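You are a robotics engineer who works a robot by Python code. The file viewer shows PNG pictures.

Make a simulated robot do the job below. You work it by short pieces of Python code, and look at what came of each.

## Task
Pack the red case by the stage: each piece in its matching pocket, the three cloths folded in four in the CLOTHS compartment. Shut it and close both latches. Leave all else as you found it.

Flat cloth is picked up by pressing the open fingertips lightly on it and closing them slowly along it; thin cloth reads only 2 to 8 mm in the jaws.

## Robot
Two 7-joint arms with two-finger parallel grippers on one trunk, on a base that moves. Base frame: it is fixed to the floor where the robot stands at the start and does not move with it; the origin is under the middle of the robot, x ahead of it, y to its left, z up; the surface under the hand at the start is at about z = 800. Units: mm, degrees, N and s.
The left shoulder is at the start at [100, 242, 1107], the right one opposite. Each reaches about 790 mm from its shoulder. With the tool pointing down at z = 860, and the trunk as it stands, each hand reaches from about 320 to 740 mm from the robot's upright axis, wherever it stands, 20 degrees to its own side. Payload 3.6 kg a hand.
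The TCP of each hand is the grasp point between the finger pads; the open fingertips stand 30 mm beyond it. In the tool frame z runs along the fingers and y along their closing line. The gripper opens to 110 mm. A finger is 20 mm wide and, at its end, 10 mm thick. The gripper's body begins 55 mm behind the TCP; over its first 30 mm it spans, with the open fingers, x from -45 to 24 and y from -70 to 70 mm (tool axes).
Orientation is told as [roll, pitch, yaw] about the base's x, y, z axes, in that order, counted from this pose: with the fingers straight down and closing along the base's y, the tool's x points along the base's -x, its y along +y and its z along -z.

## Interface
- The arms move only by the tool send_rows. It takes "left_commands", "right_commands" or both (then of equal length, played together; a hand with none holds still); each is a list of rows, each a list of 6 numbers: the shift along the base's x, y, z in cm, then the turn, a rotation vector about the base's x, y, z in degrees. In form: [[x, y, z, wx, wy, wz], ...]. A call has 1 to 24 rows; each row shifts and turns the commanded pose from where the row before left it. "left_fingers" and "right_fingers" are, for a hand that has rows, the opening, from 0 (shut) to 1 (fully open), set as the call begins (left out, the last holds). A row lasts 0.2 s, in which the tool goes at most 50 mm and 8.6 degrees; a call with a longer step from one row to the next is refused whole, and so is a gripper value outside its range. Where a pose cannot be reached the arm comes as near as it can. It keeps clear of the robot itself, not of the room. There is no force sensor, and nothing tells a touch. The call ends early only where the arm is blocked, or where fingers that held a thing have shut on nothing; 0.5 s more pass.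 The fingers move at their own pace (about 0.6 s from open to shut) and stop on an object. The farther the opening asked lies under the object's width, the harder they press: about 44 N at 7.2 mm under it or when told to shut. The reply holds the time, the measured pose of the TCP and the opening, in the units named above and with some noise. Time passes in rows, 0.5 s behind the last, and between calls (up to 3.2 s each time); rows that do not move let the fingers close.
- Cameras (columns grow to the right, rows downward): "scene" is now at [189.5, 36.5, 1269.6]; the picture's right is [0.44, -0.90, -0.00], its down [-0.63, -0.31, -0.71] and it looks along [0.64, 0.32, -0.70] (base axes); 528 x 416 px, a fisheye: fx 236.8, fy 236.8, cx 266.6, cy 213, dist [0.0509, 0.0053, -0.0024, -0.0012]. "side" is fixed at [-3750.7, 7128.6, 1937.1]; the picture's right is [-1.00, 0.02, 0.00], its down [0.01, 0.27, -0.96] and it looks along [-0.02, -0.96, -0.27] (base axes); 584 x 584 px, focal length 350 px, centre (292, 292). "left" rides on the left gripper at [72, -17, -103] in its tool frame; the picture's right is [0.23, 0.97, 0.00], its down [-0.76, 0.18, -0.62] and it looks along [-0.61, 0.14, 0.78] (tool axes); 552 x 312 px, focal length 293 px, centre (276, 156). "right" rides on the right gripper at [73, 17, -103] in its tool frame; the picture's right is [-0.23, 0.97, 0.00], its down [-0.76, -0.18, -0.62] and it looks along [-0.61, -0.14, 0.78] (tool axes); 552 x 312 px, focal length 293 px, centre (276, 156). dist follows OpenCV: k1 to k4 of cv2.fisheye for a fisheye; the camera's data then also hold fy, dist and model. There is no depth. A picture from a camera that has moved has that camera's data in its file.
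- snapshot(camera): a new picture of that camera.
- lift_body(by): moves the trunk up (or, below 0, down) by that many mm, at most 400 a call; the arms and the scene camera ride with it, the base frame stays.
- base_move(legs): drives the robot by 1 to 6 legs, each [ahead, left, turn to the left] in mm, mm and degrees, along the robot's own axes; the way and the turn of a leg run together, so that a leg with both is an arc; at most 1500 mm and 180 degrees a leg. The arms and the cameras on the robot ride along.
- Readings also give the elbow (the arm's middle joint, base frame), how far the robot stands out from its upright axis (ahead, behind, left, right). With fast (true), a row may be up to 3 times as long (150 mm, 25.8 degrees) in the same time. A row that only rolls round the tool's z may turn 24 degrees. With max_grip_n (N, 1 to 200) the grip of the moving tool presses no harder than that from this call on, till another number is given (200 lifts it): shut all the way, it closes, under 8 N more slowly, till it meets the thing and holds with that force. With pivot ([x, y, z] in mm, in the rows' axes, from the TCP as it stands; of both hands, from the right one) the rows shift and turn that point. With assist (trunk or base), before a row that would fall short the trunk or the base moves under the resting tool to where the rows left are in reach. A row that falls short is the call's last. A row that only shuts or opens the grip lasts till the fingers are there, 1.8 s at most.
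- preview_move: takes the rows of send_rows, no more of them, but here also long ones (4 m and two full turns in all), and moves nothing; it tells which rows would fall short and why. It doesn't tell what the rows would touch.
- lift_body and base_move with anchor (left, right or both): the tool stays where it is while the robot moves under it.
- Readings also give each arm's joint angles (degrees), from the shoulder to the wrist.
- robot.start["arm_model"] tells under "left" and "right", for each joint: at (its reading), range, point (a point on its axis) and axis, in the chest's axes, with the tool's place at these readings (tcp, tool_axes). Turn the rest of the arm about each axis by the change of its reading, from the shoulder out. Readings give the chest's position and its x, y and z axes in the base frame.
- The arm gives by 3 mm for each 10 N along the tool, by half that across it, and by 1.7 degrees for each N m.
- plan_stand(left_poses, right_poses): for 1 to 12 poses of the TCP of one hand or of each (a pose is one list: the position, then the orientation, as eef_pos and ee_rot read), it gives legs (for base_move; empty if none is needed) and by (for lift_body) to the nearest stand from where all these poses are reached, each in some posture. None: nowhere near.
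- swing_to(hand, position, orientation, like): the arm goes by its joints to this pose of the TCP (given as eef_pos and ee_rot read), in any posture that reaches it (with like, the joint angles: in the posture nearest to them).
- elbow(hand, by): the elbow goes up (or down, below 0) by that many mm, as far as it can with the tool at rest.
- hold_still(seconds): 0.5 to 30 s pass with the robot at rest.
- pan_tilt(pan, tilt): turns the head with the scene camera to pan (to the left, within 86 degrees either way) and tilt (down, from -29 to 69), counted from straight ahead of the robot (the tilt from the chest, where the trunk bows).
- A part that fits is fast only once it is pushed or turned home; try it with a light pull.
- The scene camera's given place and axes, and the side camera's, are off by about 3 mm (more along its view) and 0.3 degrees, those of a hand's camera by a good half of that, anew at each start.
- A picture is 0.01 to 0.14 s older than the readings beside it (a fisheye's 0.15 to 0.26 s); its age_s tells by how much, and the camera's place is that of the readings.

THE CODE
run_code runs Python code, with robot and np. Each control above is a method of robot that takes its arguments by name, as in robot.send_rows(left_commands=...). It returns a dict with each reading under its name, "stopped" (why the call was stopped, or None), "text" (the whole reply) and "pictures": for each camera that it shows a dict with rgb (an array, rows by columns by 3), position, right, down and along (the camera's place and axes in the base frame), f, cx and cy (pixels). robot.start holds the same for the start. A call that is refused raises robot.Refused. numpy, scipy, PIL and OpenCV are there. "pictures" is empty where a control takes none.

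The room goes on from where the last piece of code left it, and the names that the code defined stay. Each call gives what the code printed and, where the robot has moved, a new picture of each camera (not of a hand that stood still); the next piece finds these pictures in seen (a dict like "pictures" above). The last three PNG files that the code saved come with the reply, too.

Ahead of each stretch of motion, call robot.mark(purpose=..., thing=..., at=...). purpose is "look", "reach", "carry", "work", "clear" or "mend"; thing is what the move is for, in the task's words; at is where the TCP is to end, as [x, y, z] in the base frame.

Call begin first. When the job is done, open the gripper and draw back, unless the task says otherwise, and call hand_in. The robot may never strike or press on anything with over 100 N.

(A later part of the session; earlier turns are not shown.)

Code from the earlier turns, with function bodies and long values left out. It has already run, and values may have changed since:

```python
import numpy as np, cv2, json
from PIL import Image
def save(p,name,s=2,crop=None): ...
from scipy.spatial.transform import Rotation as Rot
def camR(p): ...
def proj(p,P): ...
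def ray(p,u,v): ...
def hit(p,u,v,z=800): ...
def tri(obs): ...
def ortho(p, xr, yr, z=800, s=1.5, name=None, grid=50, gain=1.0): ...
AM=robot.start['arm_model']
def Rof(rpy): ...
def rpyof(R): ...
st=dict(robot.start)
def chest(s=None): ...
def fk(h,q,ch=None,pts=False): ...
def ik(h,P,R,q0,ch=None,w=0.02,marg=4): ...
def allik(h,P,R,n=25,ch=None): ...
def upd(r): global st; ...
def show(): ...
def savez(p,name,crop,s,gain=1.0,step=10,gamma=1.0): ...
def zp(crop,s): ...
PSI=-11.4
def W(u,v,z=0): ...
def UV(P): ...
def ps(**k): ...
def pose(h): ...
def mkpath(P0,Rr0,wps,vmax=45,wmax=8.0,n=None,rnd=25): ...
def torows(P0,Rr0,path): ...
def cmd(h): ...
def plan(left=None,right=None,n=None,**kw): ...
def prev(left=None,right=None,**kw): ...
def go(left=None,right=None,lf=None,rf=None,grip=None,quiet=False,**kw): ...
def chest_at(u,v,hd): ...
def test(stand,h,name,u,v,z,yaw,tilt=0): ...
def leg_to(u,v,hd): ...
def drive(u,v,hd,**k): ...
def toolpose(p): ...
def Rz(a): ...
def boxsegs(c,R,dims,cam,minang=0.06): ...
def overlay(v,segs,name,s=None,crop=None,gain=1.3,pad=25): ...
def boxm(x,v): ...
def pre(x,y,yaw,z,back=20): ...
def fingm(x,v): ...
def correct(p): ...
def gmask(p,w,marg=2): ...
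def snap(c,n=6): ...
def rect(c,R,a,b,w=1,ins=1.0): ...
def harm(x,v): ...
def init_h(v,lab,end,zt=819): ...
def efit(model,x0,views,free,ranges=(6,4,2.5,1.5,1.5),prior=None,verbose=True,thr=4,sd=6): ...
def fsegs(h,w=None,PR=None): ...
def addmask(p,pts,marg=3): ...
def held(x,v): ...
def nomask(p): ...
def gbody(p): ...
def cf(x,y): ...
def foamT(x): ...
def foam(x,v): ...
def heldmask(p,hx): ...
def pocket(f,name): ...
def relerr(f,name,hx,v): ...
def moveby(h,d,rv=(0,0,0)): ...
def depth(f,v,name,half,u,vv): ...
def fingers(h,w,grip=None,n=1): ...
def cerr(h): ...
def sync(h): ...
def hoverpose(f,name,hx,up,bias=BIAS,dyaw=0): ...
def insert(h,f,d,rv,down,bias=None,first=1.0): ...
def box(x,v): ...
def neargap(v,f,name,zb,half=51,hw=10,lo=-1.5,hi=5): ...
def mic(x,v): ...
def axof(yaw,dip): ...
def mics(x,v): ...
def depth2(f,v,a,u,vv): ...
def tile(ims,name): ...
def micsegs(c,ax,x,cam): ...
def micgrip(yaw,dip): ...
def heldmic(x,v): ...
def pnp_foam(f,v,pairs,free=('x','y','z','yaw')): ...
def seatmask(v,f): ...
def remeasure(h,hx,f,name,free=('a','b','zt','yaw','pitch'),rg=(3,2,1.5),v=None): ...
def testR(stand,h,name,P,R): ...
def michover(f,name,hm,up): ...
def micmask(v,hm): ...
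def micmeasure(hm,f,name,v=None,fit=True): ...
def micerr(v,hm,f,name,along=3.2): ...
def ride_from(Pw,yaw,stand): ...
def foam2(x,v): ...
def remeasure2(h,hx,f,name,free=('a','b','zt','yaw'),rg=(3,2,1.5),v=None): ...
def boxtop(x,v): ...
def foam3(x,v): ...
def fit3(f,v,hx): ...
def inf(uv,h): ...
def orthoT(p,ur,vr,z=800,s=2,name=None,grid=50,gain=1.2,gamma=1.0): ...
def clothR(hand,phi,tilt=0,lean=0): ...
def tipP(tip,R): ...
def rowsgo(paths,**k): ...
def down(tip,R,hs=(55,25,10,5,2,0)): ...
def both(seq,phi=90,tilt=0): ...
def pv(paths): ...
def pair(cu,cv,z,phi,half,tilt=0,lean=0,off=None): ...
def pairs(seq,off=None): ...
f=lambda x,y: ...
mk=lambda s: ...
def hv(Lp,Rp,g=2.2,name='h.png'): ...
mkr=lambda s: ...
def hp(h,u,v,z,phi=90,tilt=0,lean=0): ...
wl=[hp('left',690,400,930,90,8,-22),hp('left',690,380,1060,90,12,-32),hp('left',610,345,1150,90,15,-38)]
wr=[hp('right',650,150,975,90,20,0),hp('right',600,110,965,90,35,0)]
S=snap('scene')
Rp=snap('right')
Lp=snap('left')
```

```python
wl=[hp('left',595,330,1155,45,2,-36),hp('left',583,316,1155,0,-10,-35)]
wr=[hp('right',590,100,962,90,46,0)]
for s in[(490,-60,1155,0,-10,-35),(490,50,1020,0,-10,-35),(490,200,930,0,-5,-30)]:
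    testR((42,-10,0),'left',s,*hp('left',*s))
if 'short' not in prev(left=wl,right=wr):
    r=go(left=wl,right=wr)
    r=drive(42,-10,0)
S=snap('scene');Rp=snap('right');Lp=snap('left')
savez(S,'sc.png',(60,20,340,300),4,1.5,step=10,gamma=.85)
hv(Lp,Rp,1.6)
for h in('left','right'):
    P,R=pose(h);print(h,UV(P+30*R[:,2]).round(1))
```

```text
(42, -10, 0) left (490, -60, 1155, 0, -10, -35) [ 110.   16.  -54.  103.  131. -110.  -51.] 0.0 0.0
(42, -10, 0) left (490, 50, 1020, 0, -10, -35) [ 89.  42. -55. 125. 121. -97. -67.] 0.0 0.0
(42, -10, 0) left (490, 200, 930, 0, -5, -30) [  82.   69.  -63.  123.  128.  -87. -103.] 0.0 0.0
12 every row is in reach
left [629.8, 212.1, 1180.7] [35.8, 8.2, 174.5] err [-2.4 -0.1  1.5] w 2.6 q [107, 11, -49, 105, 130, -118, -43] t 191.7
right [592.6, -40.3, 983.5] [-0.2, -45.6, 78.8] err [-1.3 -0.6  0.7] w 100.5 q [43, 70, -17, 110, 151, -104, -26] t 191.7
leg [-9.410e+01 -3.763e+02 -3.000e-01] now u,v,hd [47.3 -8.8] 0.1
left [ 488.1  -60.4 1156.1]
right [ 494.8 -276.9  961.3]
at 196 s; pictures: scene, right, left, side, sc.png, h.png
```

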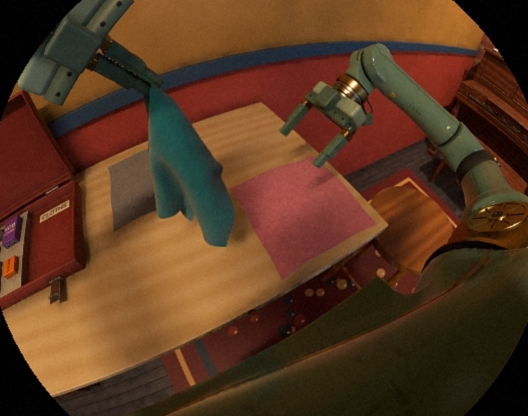

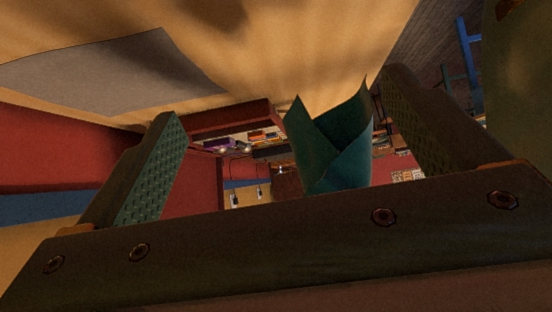

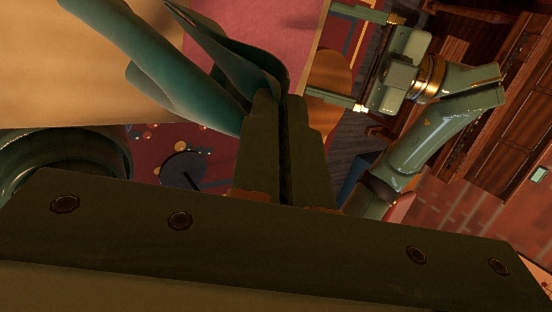

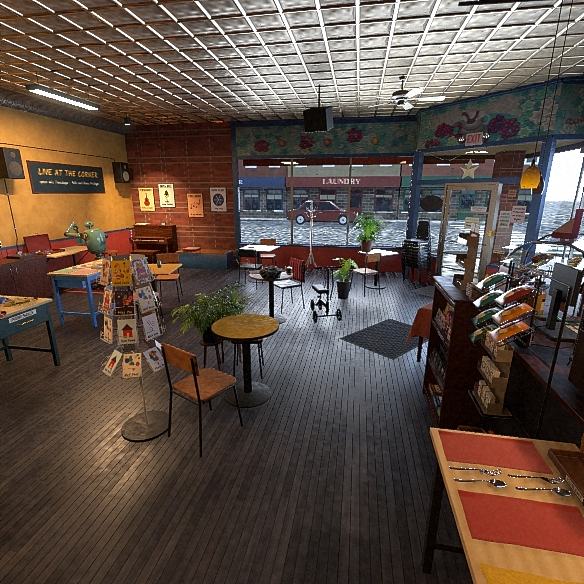

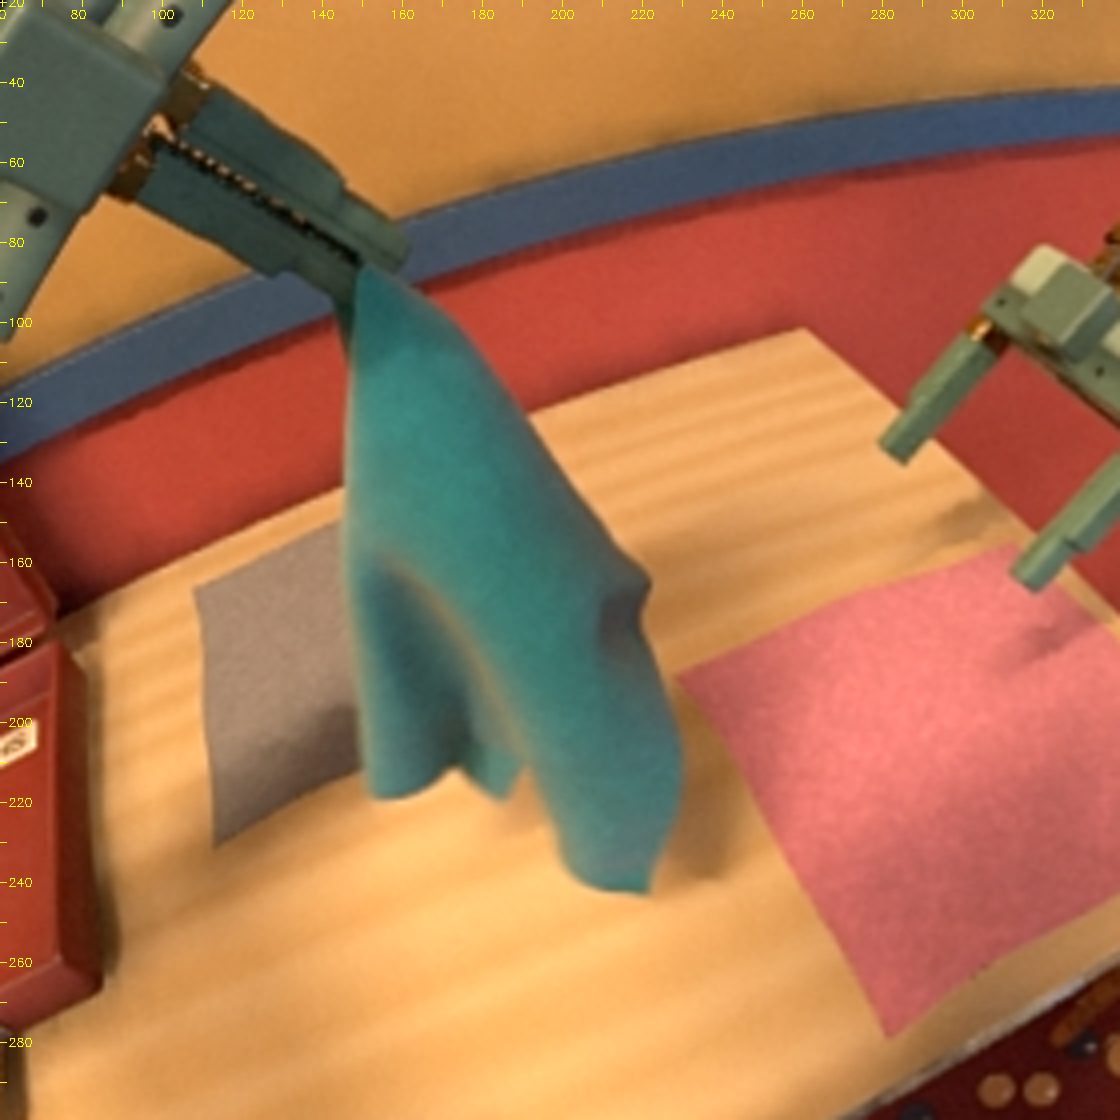

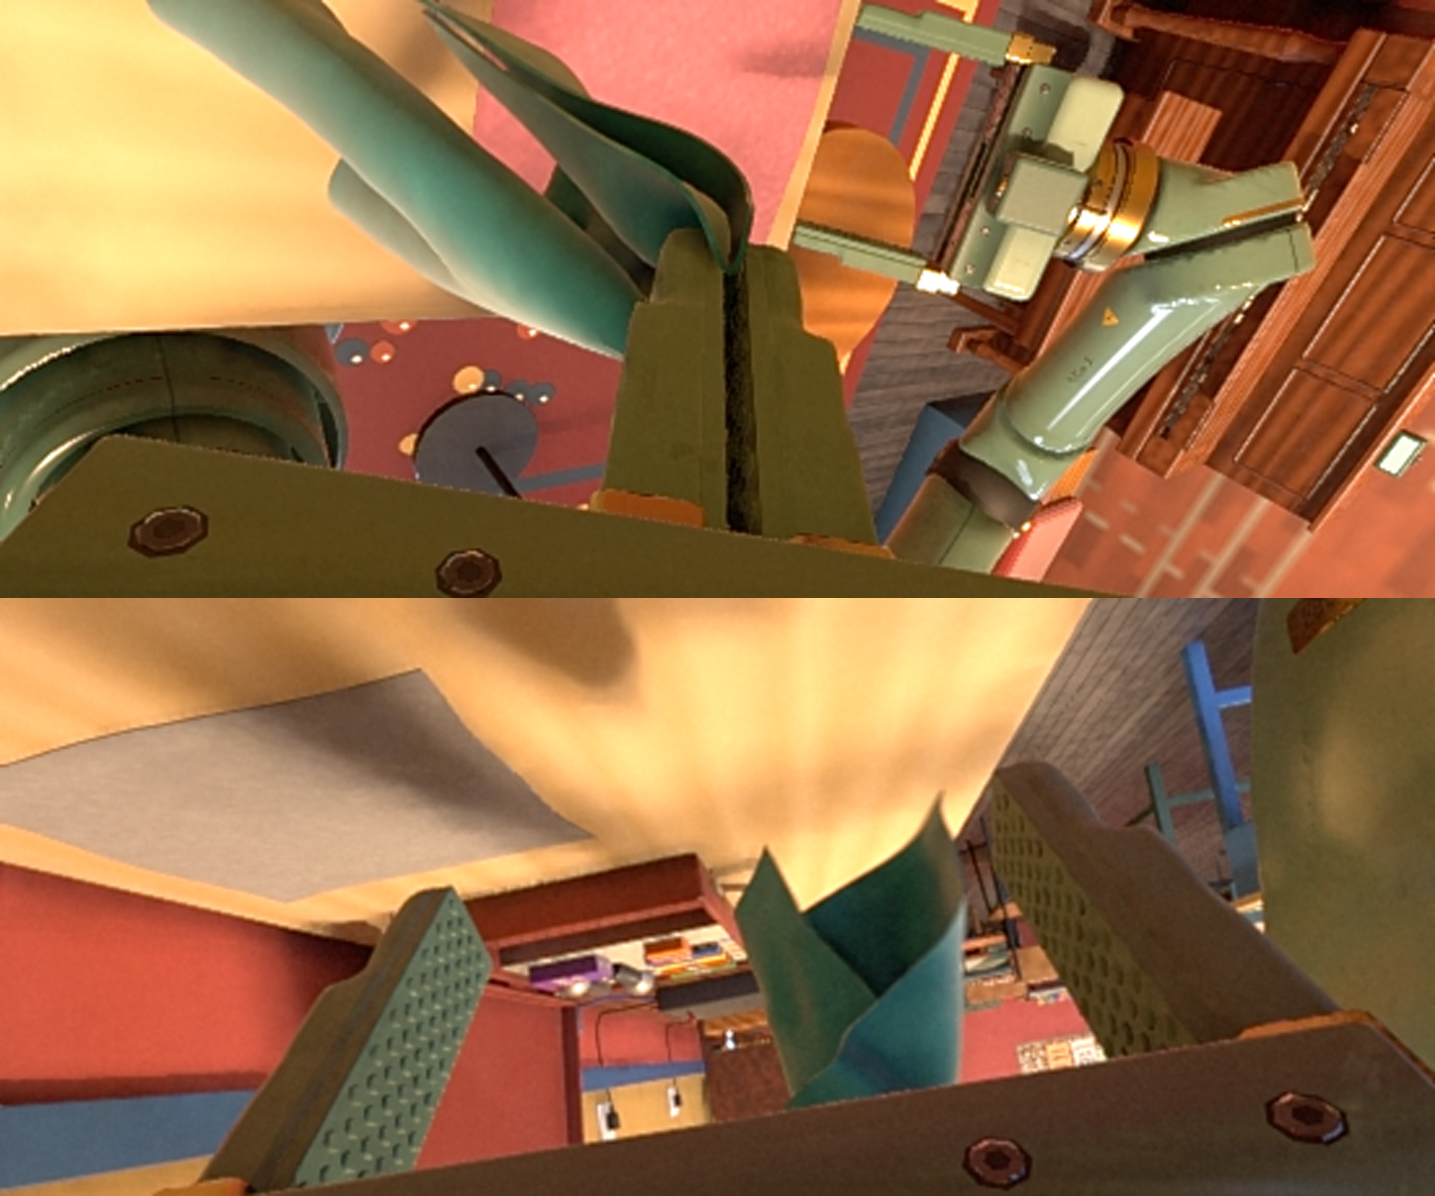

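```python
savez(Rp,'h.png',(260,50,400,200),8,2.2,step=10,gamma=.8)
for k,(a,b) in {'c1':((361.5,74.5),(221.5,242.5)),'c2':((294.5,95.5),(185,219))}.items():
    X,e=tri([(Rp,*a),(S,*b)]);print(k,UV(X).round(0),e)
print(UV(Rp['position']).round(0),UV(S['position']).round(0))
# check of scene vs right camera on the grey cloth's corner
print(UV(hit(Rp,229,92,801)).round(0),UV(hit(S,113.5,230.5,801)).round(0))
```

```text
c1 [421. -73. 890.] [array([-5.5,  4.9]), array([3.2, 3.4])]
c2 [504. -30. 886.] [array([-3.8,  4.7]), array([2.3, 3.5])]
[ 480. -423. 1001.] [ 223.  -44. 1257.]
[630. 119. 801.] [644. 159. 801.]
at 196 s; pictures: h.png
```

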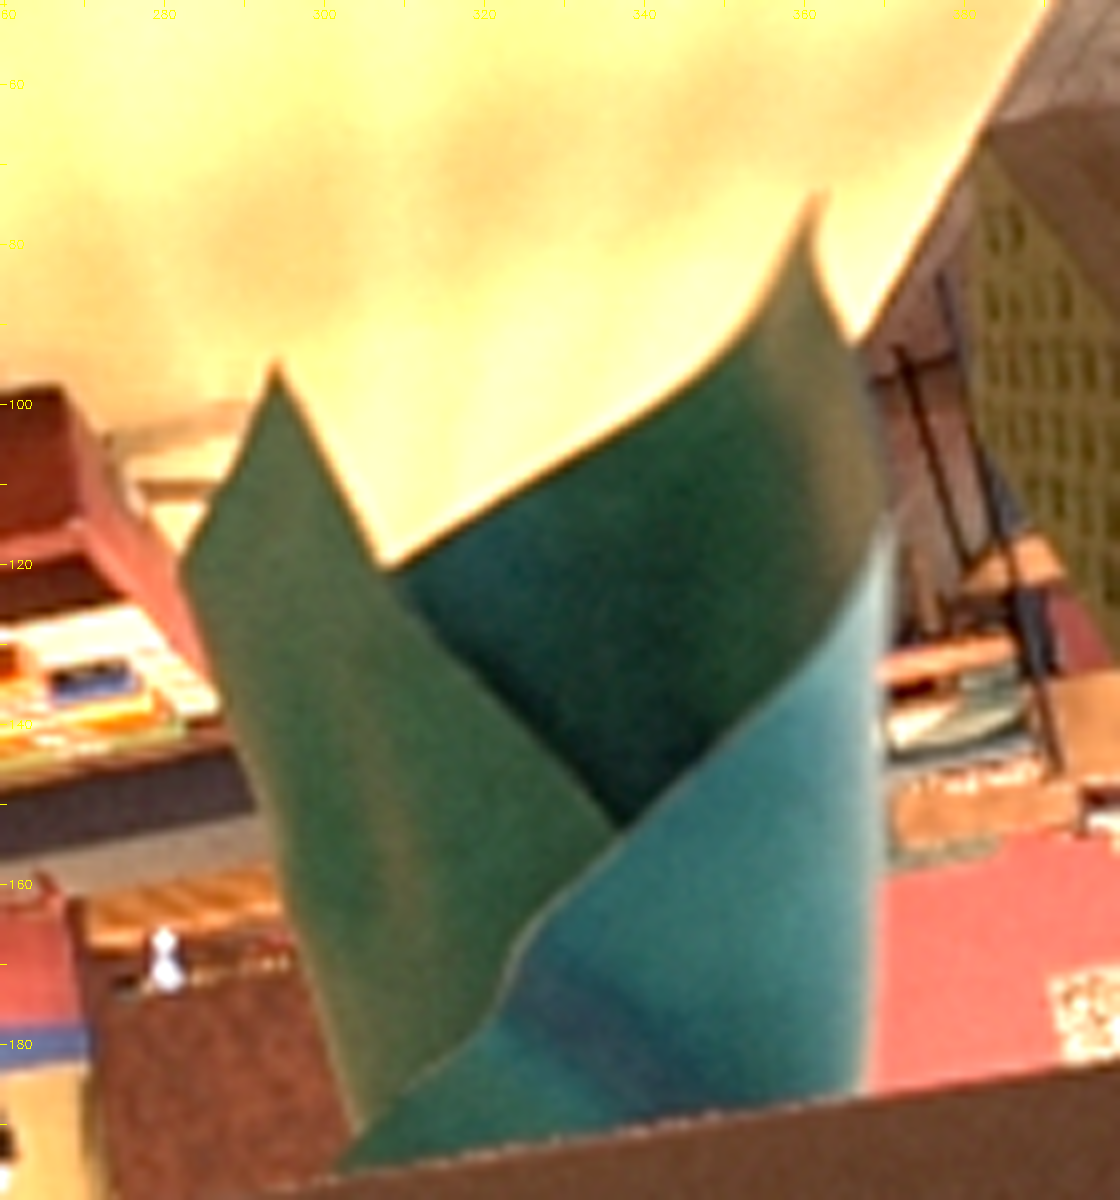

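```python
s=[(495,-66,1130,-10,-35),(502,-68,1098,-10,-35),(508,-55,1072,-10,-35),(510,-20,1050,-10,-35),(510,20,1026,-9,-35),(510,60,999,-8,-35),(510,98,969,-7,-34),(510,134,937,-6,-33),(510,166,904,-5,-32),(510,192,874,-5,-31),(510,206,854,-5,-30),(510,210,848,-5,-30)]
pl={'left':[hp('left',u,v,z,0,t,l) for u,v,z,t,l in s]}
robot.mark(purpose='mend',thing='teal cloth',at=[float(x) for x in pl['left'][-1][0]])
if pv(pl): r=rowsgo(pl)
S=snap('scene');Rp=snap('right');Lp=snap('left')
orthoT(S,(340,660),(-140,260),z=808,s=3,grid=20,name='sc.png',gain=1.5)
hv(Lp,Rp,1.6)
```

```text
every row is in reach
left [507.9 226.4 873.8] err [ 0.8  1.3 -0.1] w 2.6 q [39, 49, -21, 117, 116, -111, -101] 198.9
at 199 s; pictures: scene, left, side, sc.png, h.png
```

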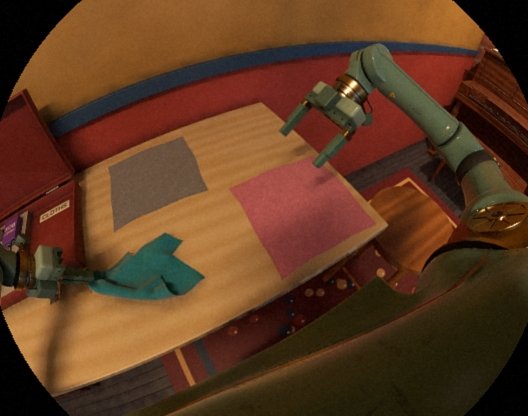

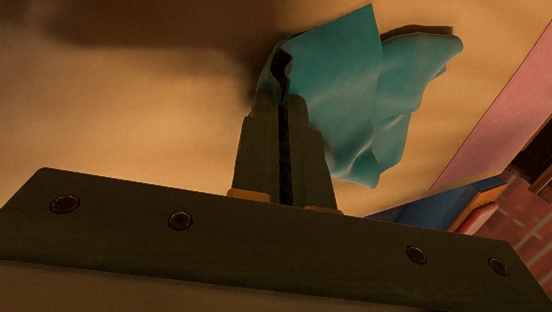

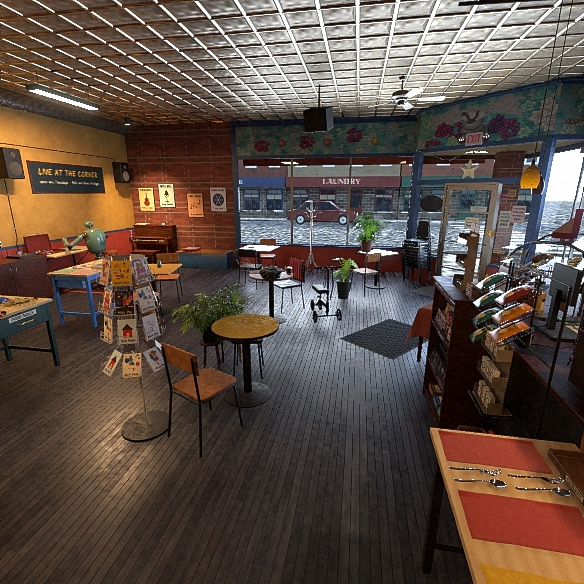

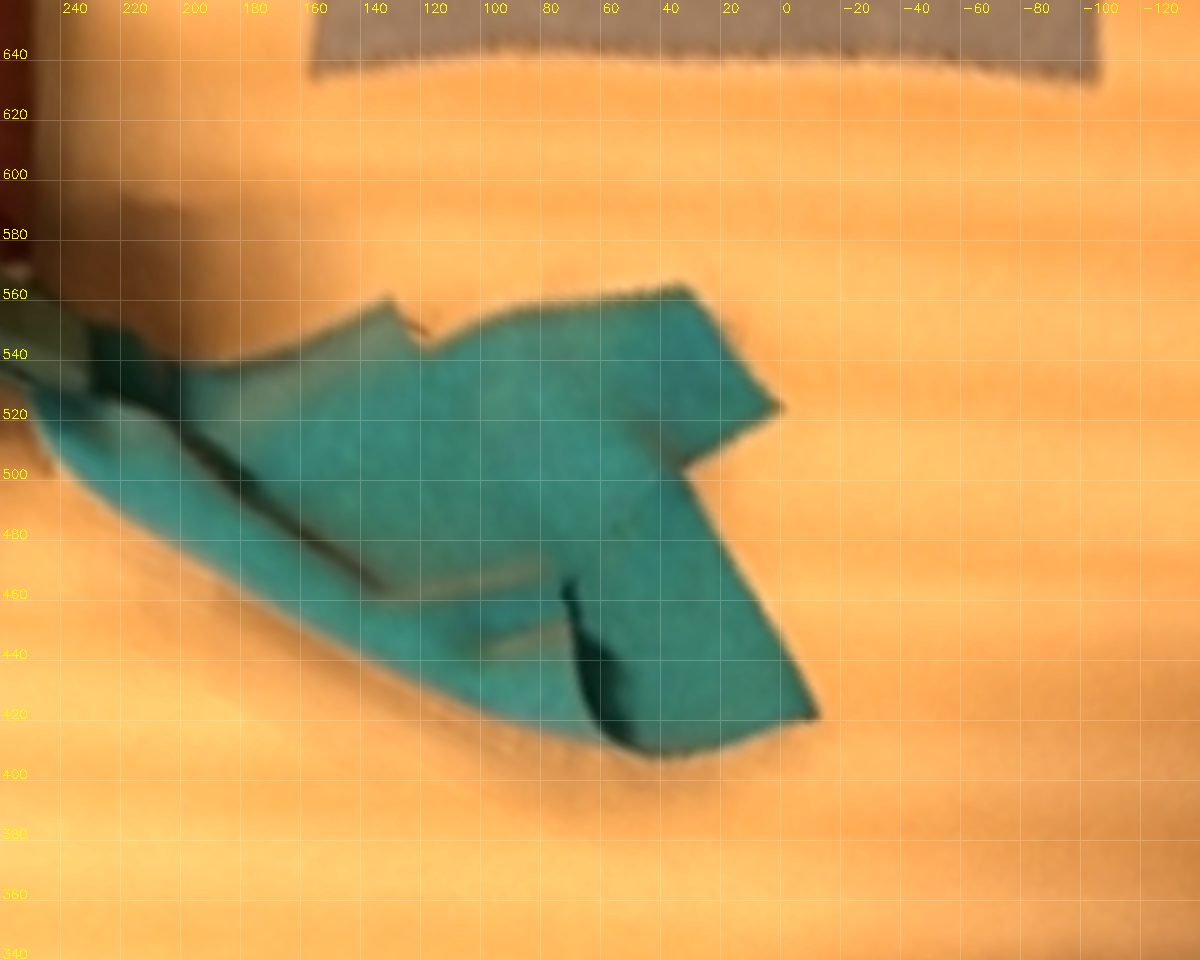

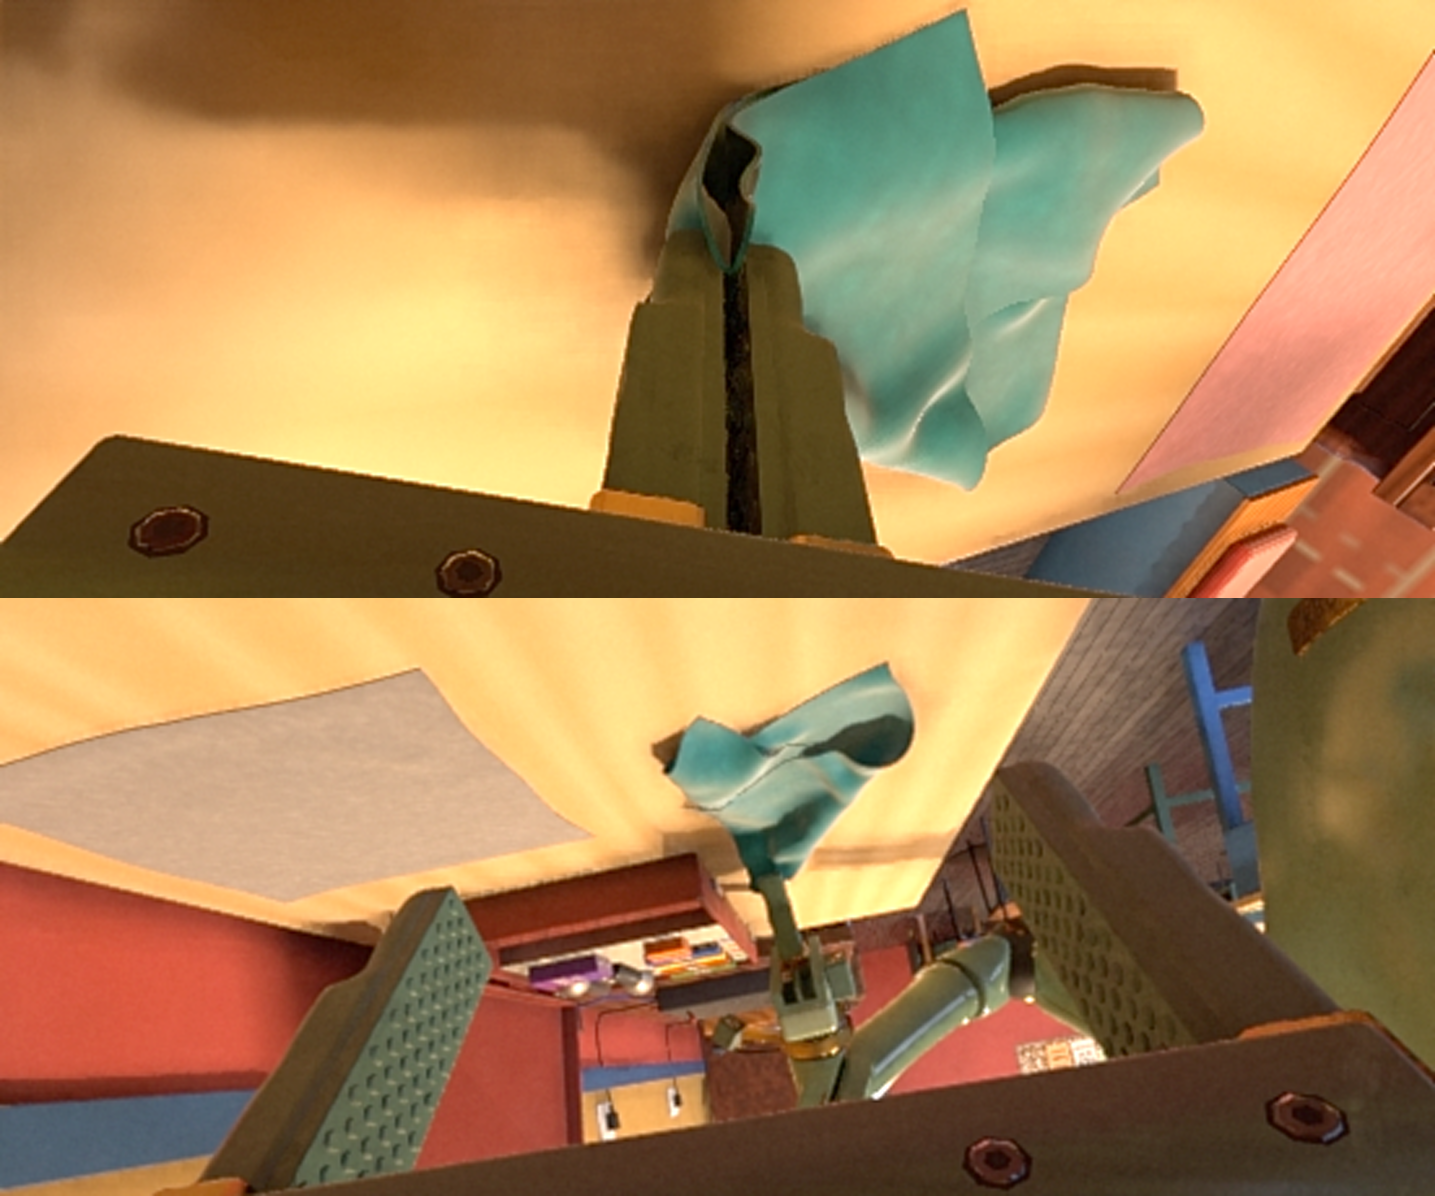

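```python
def hy(u,v,z,yaw,tilt=0,lean=0):
    """tip pose by yaw (table frame); tilt>0 leans body toward the camera side, lean>0 toward the tool's +y side"""
    R=Rz(yaw+PSI)@Rot.from_euler('x',-lean,degrees=True).as_matrix()@Rof([0,-tilt,0]);return (tipP(W(u,v,z),R),R)
robot.mark(purpose='mend',thing='teal cloth',at=[float(x) for x in W(530,15,905)])
pl={'left':[hp('left',510,v,z,0,-5,-30) for v,z in((210,848),(212,850),(224,862),(236,886))]}
r=rowsgo(pl,left_fingers=28/110)
wl=[hy(520,170,915,-140,0,0),hy(528,15,880,-52,0,0)]
wr=[hy(420,-140,920,55,25),hy(372,-25,880,28,8)]
if 'short' not in prev(left=wl,right=wr):
    r=go(left=wl,right=wr,lf=30,rf=40)
S=snap('scene');Rp=snap('right');Lp=snap('left')
a=orthoT(Lp,(380,600),(-60,140),z=806,s=4,grid=20,gain=1.8)
b=orthoT(Rp,(380,600),(-60,140),z=802,s=4,grid=20,gain=1.8)
Image.fromarray(np.hstack([a,b])).save('a.png');hv(Lp,Rp,1.8)
```

```text
left [507.1 252.9 912.2] err [0.1 2.  0.3] w 27.5 q [42, 54, -19, 117, 125, -114, -100] 200.4
19 right hand would fall short: row 9, 10, 11, 12, 14 (row 9: joint 4 at its end (1 is at the shoulder); short by 9.0 mm and 2.0 degrees; the last pose is in reach with the trunk moved by 50.0 mm; with assist the robot looks for a place from which the rows are in reach)
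at 200 s; pictures: scene, left, side, a.png, h.png
```

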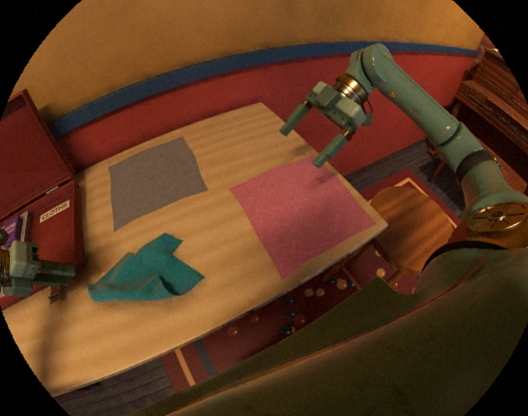

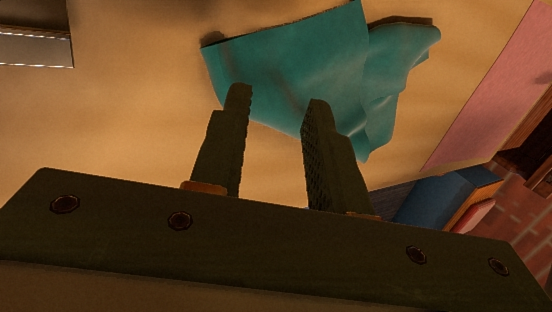

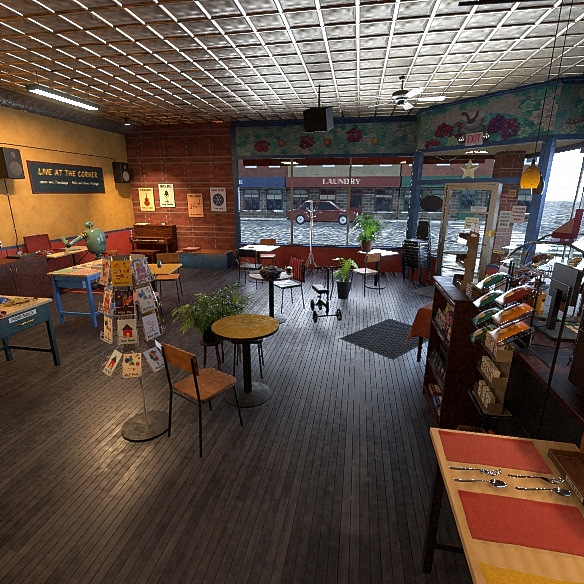

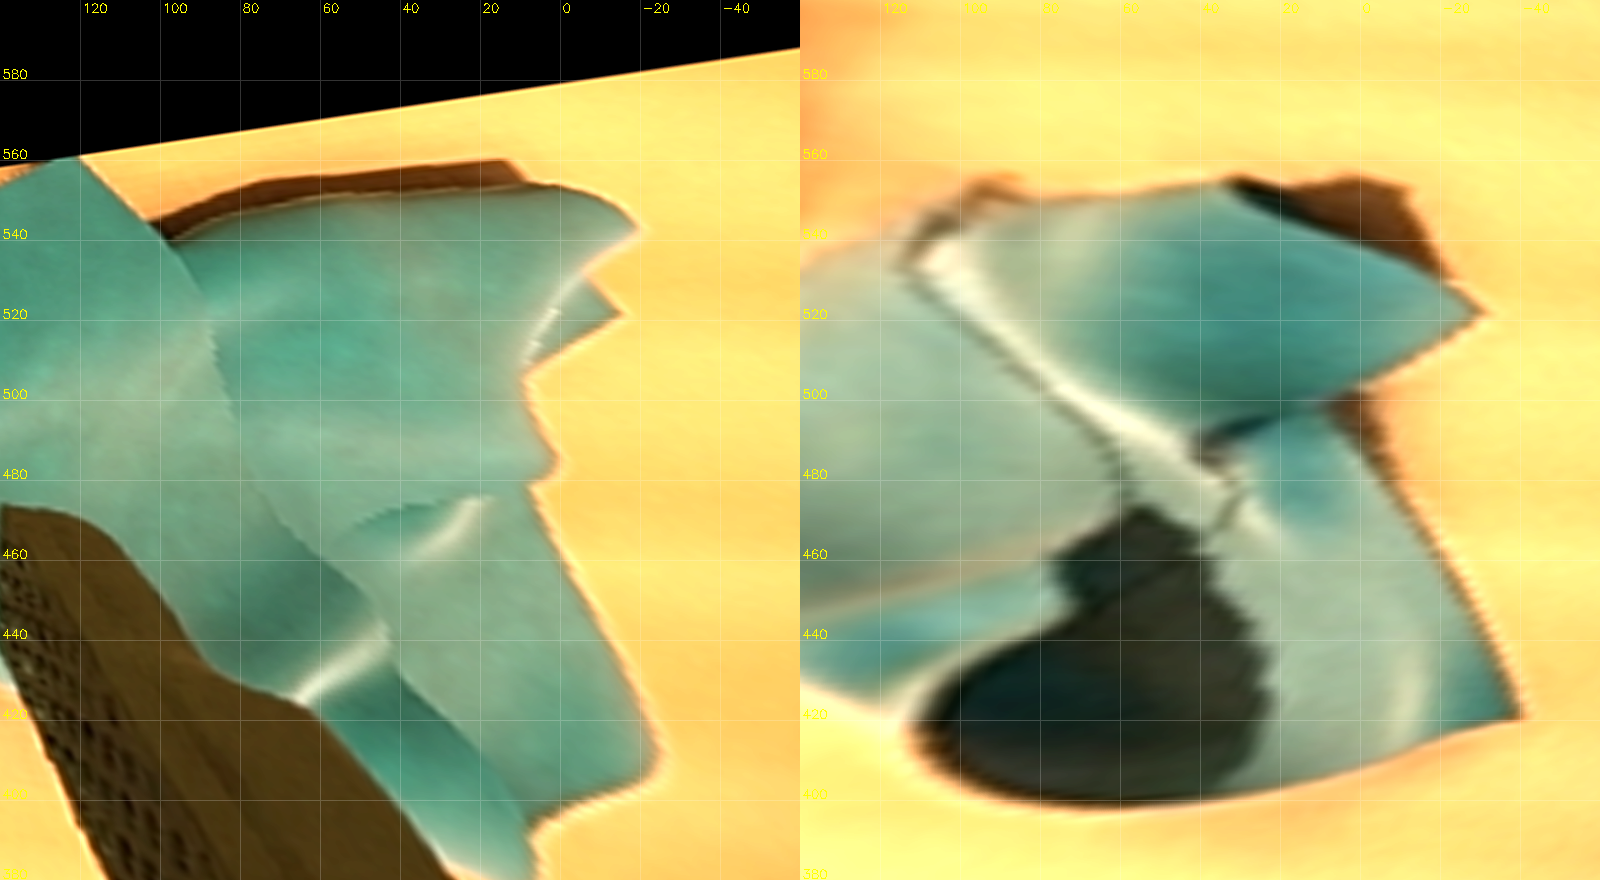

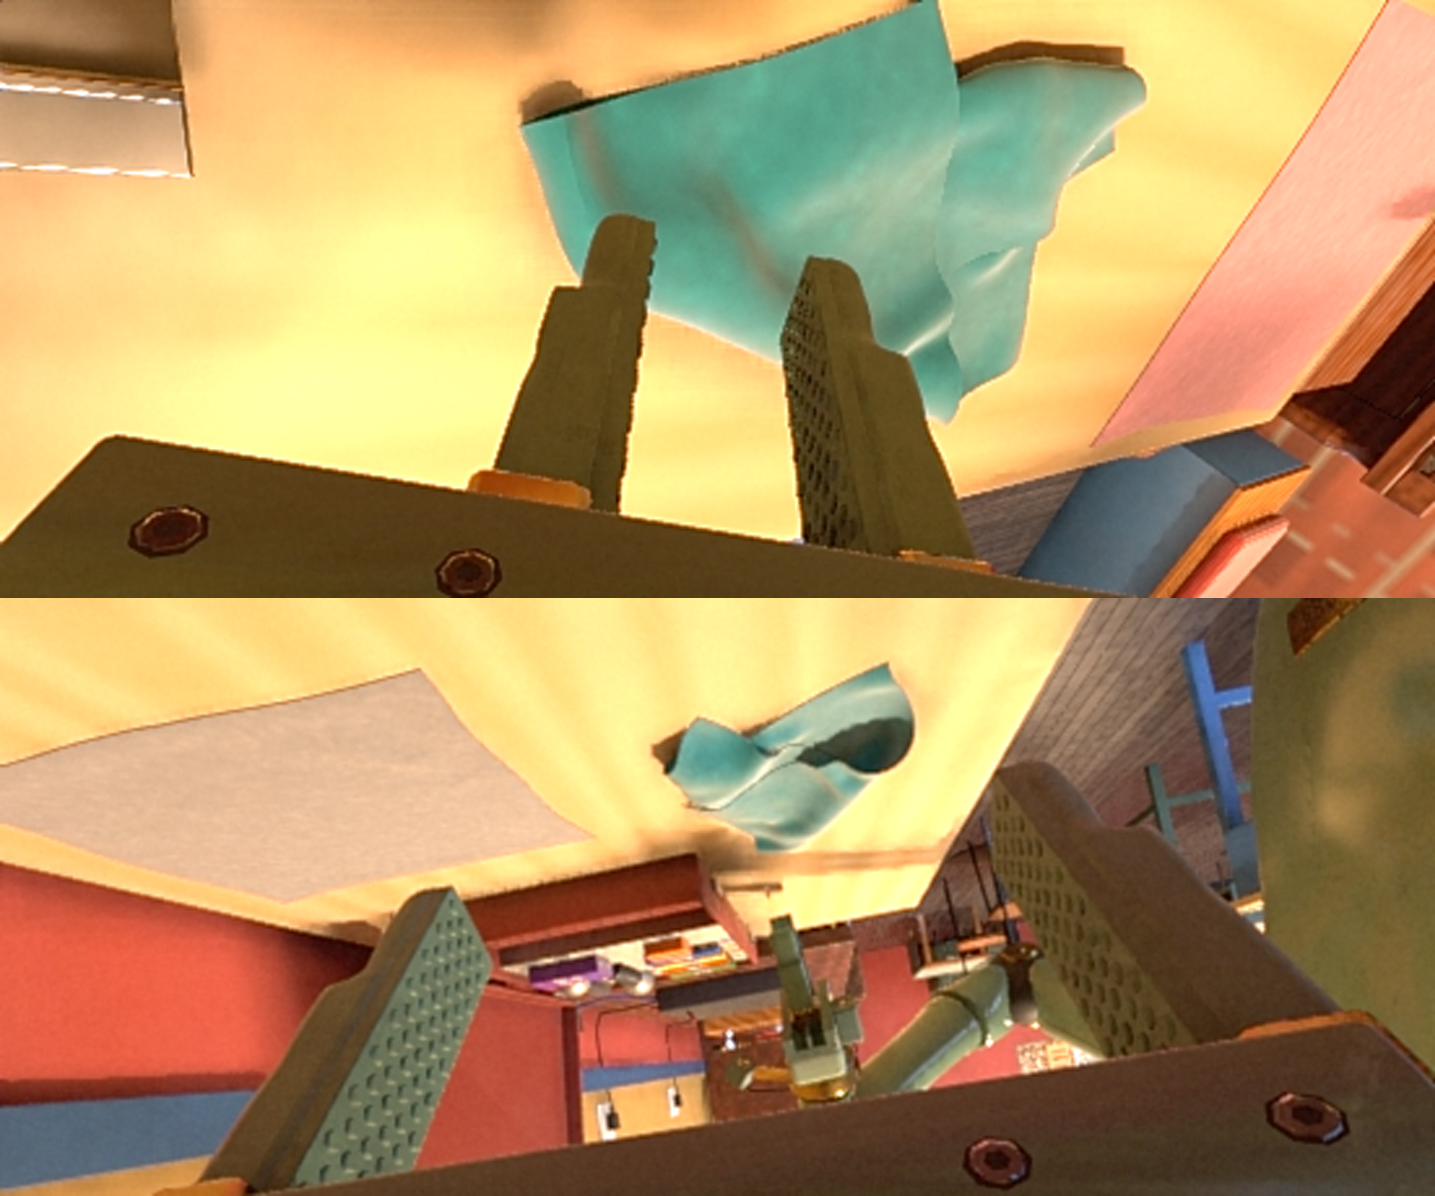

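```python
wr=[hy(460,-150,920,58,16),hy(388,-45,882,28,3)]
if 'short' not in prev(left=wl,right=wr):
    r=go(left=wl,right=wr,lf=30,rf=40)
    S=snap('scene');Rp=snap('right');Lp=snap('left')
    a=orthoT(Lp,(380,600),(-60,140),z=806,s=4,grid=20,gain=1.8)
    b=orthoT(Rp,(380,600),(-60,140),z=802,s=4,grid=20,gain=1.8)
    Image.fromarray(np.hstack([a,b])).save('a.png');hv(Lp,Rp,1.8)
```

```text
19 every row is in reach
left [520.9, -87.0, 910.1] [0.1, -0.1, -63.6] err [0.4 2.7 0.1] w 30.6 q [101, 17, -89, 98, 123, -110, 64] t 205.4
right [370.5, -119.3, 912.8] [-0.1, -3.2, 16.8] err [0.6 2.  0.8] w 40.5 q [96, 20, -86, 130, 122, -117, 121] t 205.4
at 205 s; pictures: scene, right, left, side, a.png, h.png
```

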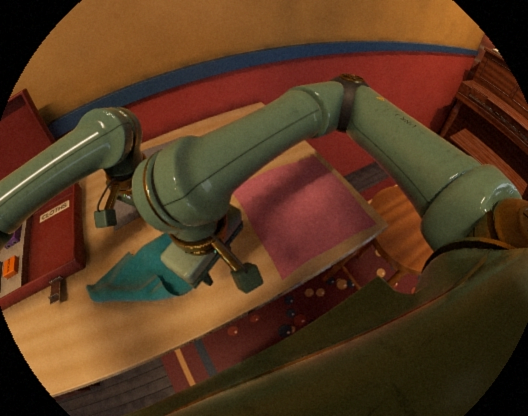

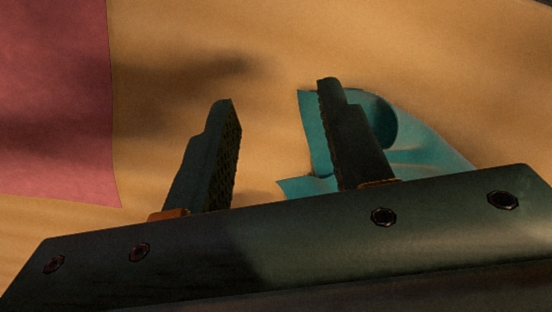

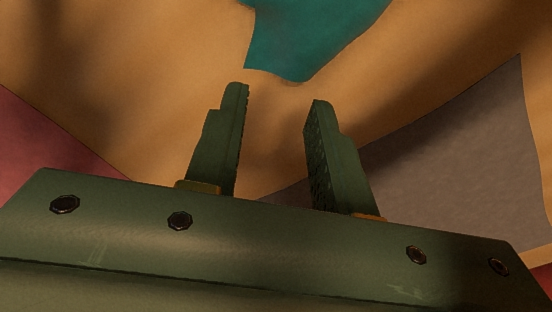

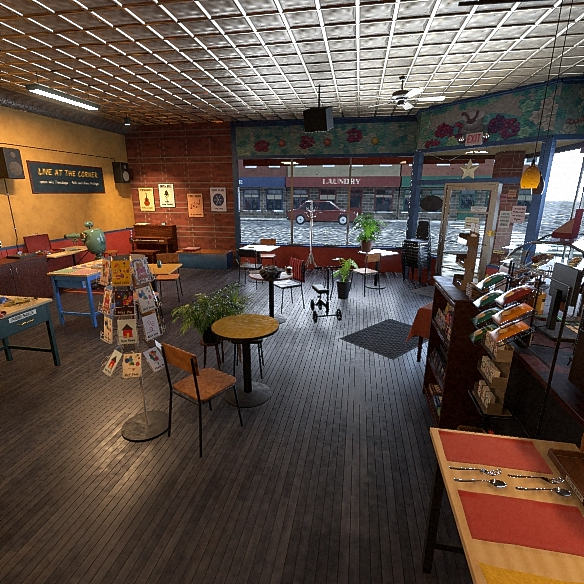

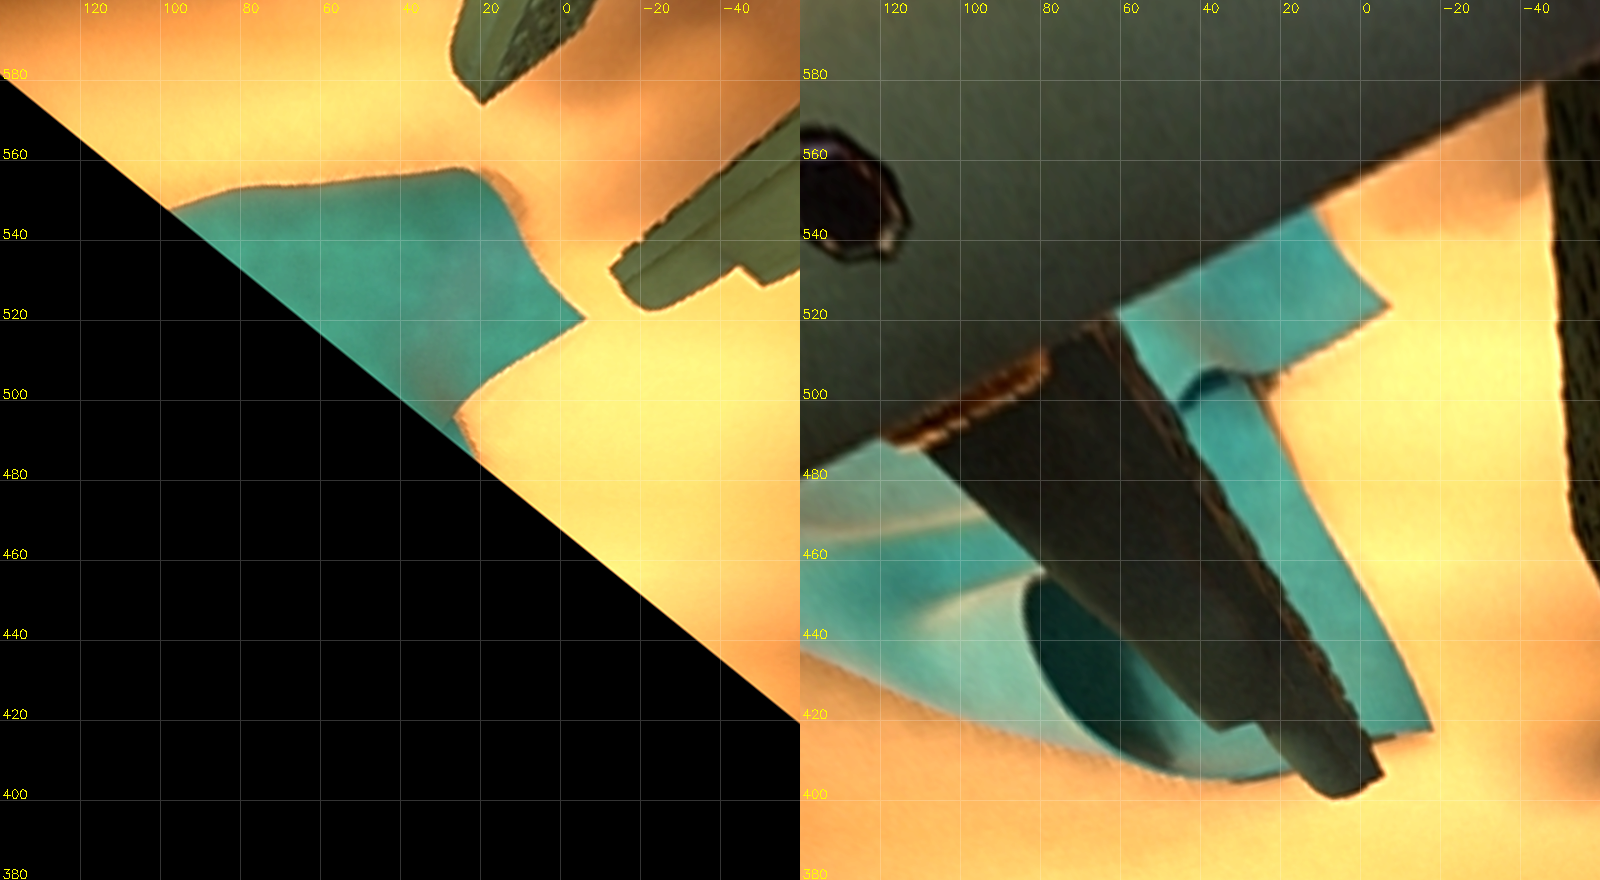

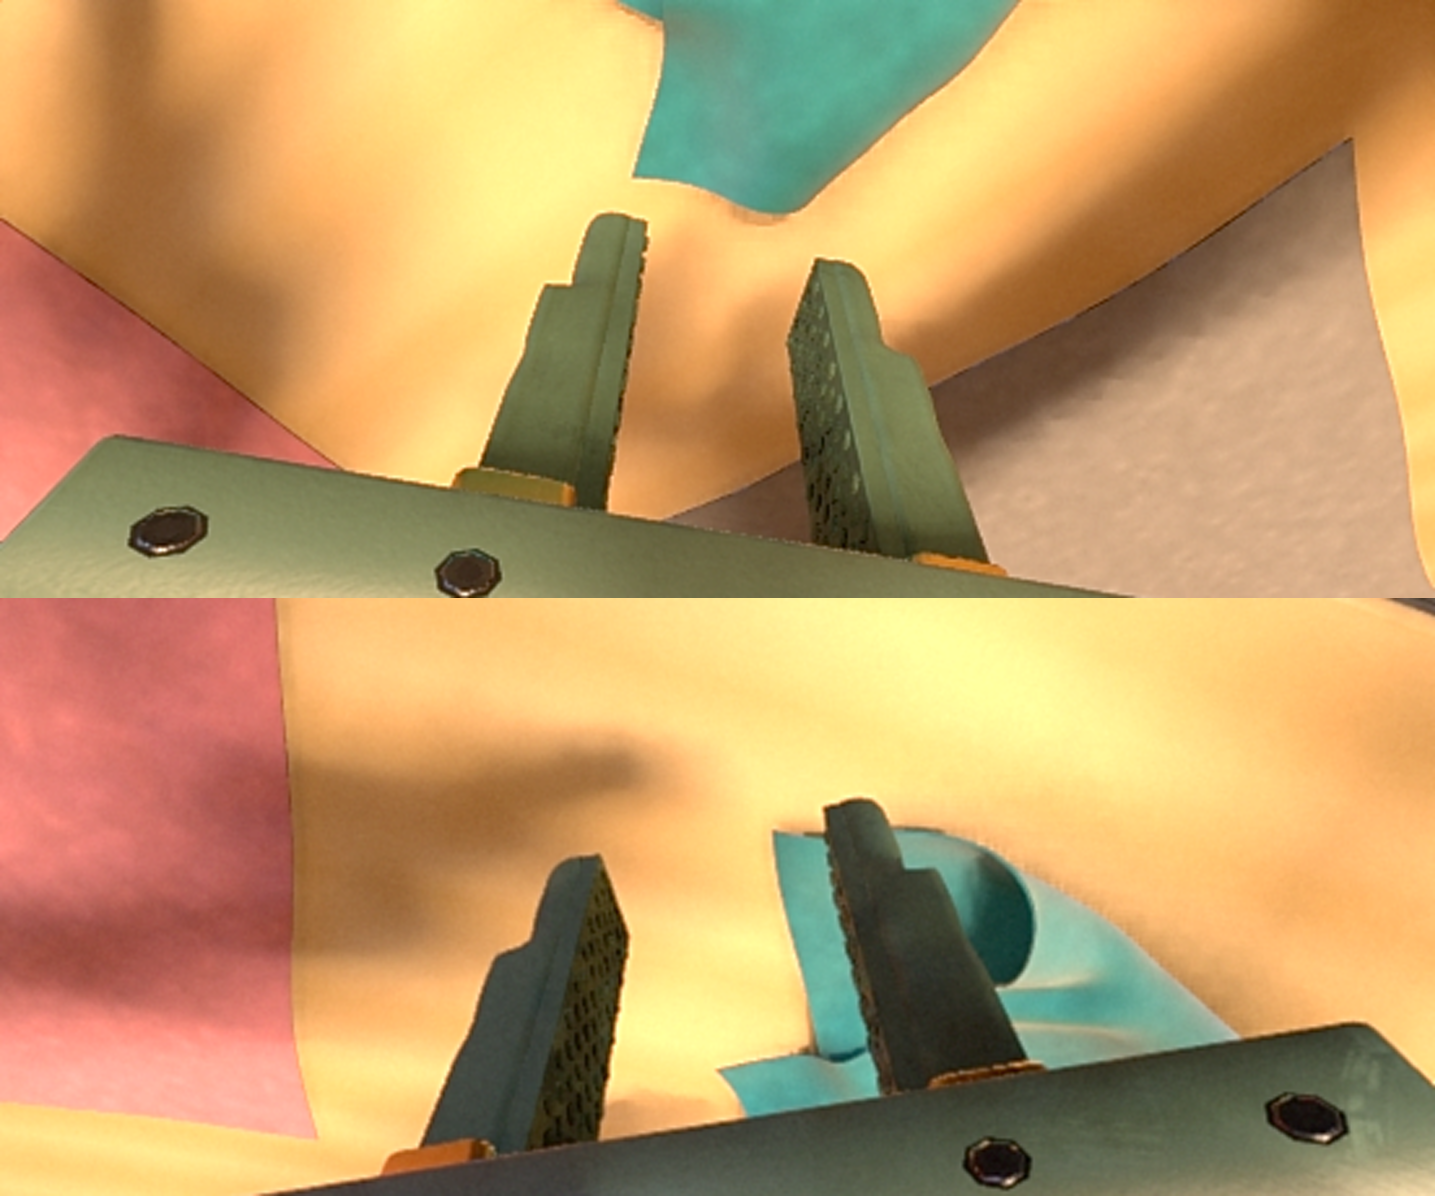

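```python
sync('left') if False else None
e=Rz(-PSI)@cerr('left');print(e)
DU,DV=526-e[0],9-e[1]*.6
robot.mark(purpose='mend',thing='teal cloth, far corner',at=[float(x) for x in W(526,9,834)])
r=rowsgo({'left':[hy(DU,DV,804.6+z,-52) for z in(55,28,12,4,0,-1)]},left_fingers=27/110)
Lp=snap('left');savez(Lp,'h.png',(150,0,420,180),6,1.8,step=10,gamma=.8)
```

```text
[-0.18055653  2.67611641  0.1       ]
left [526.4  10.  834.8] err [0.7 2.6 1.2] w 26.5 q [90, 15, -90, 95, 111, -105, 61] 206.8
at 207 s; pictures: scene, left, side, h.png
```

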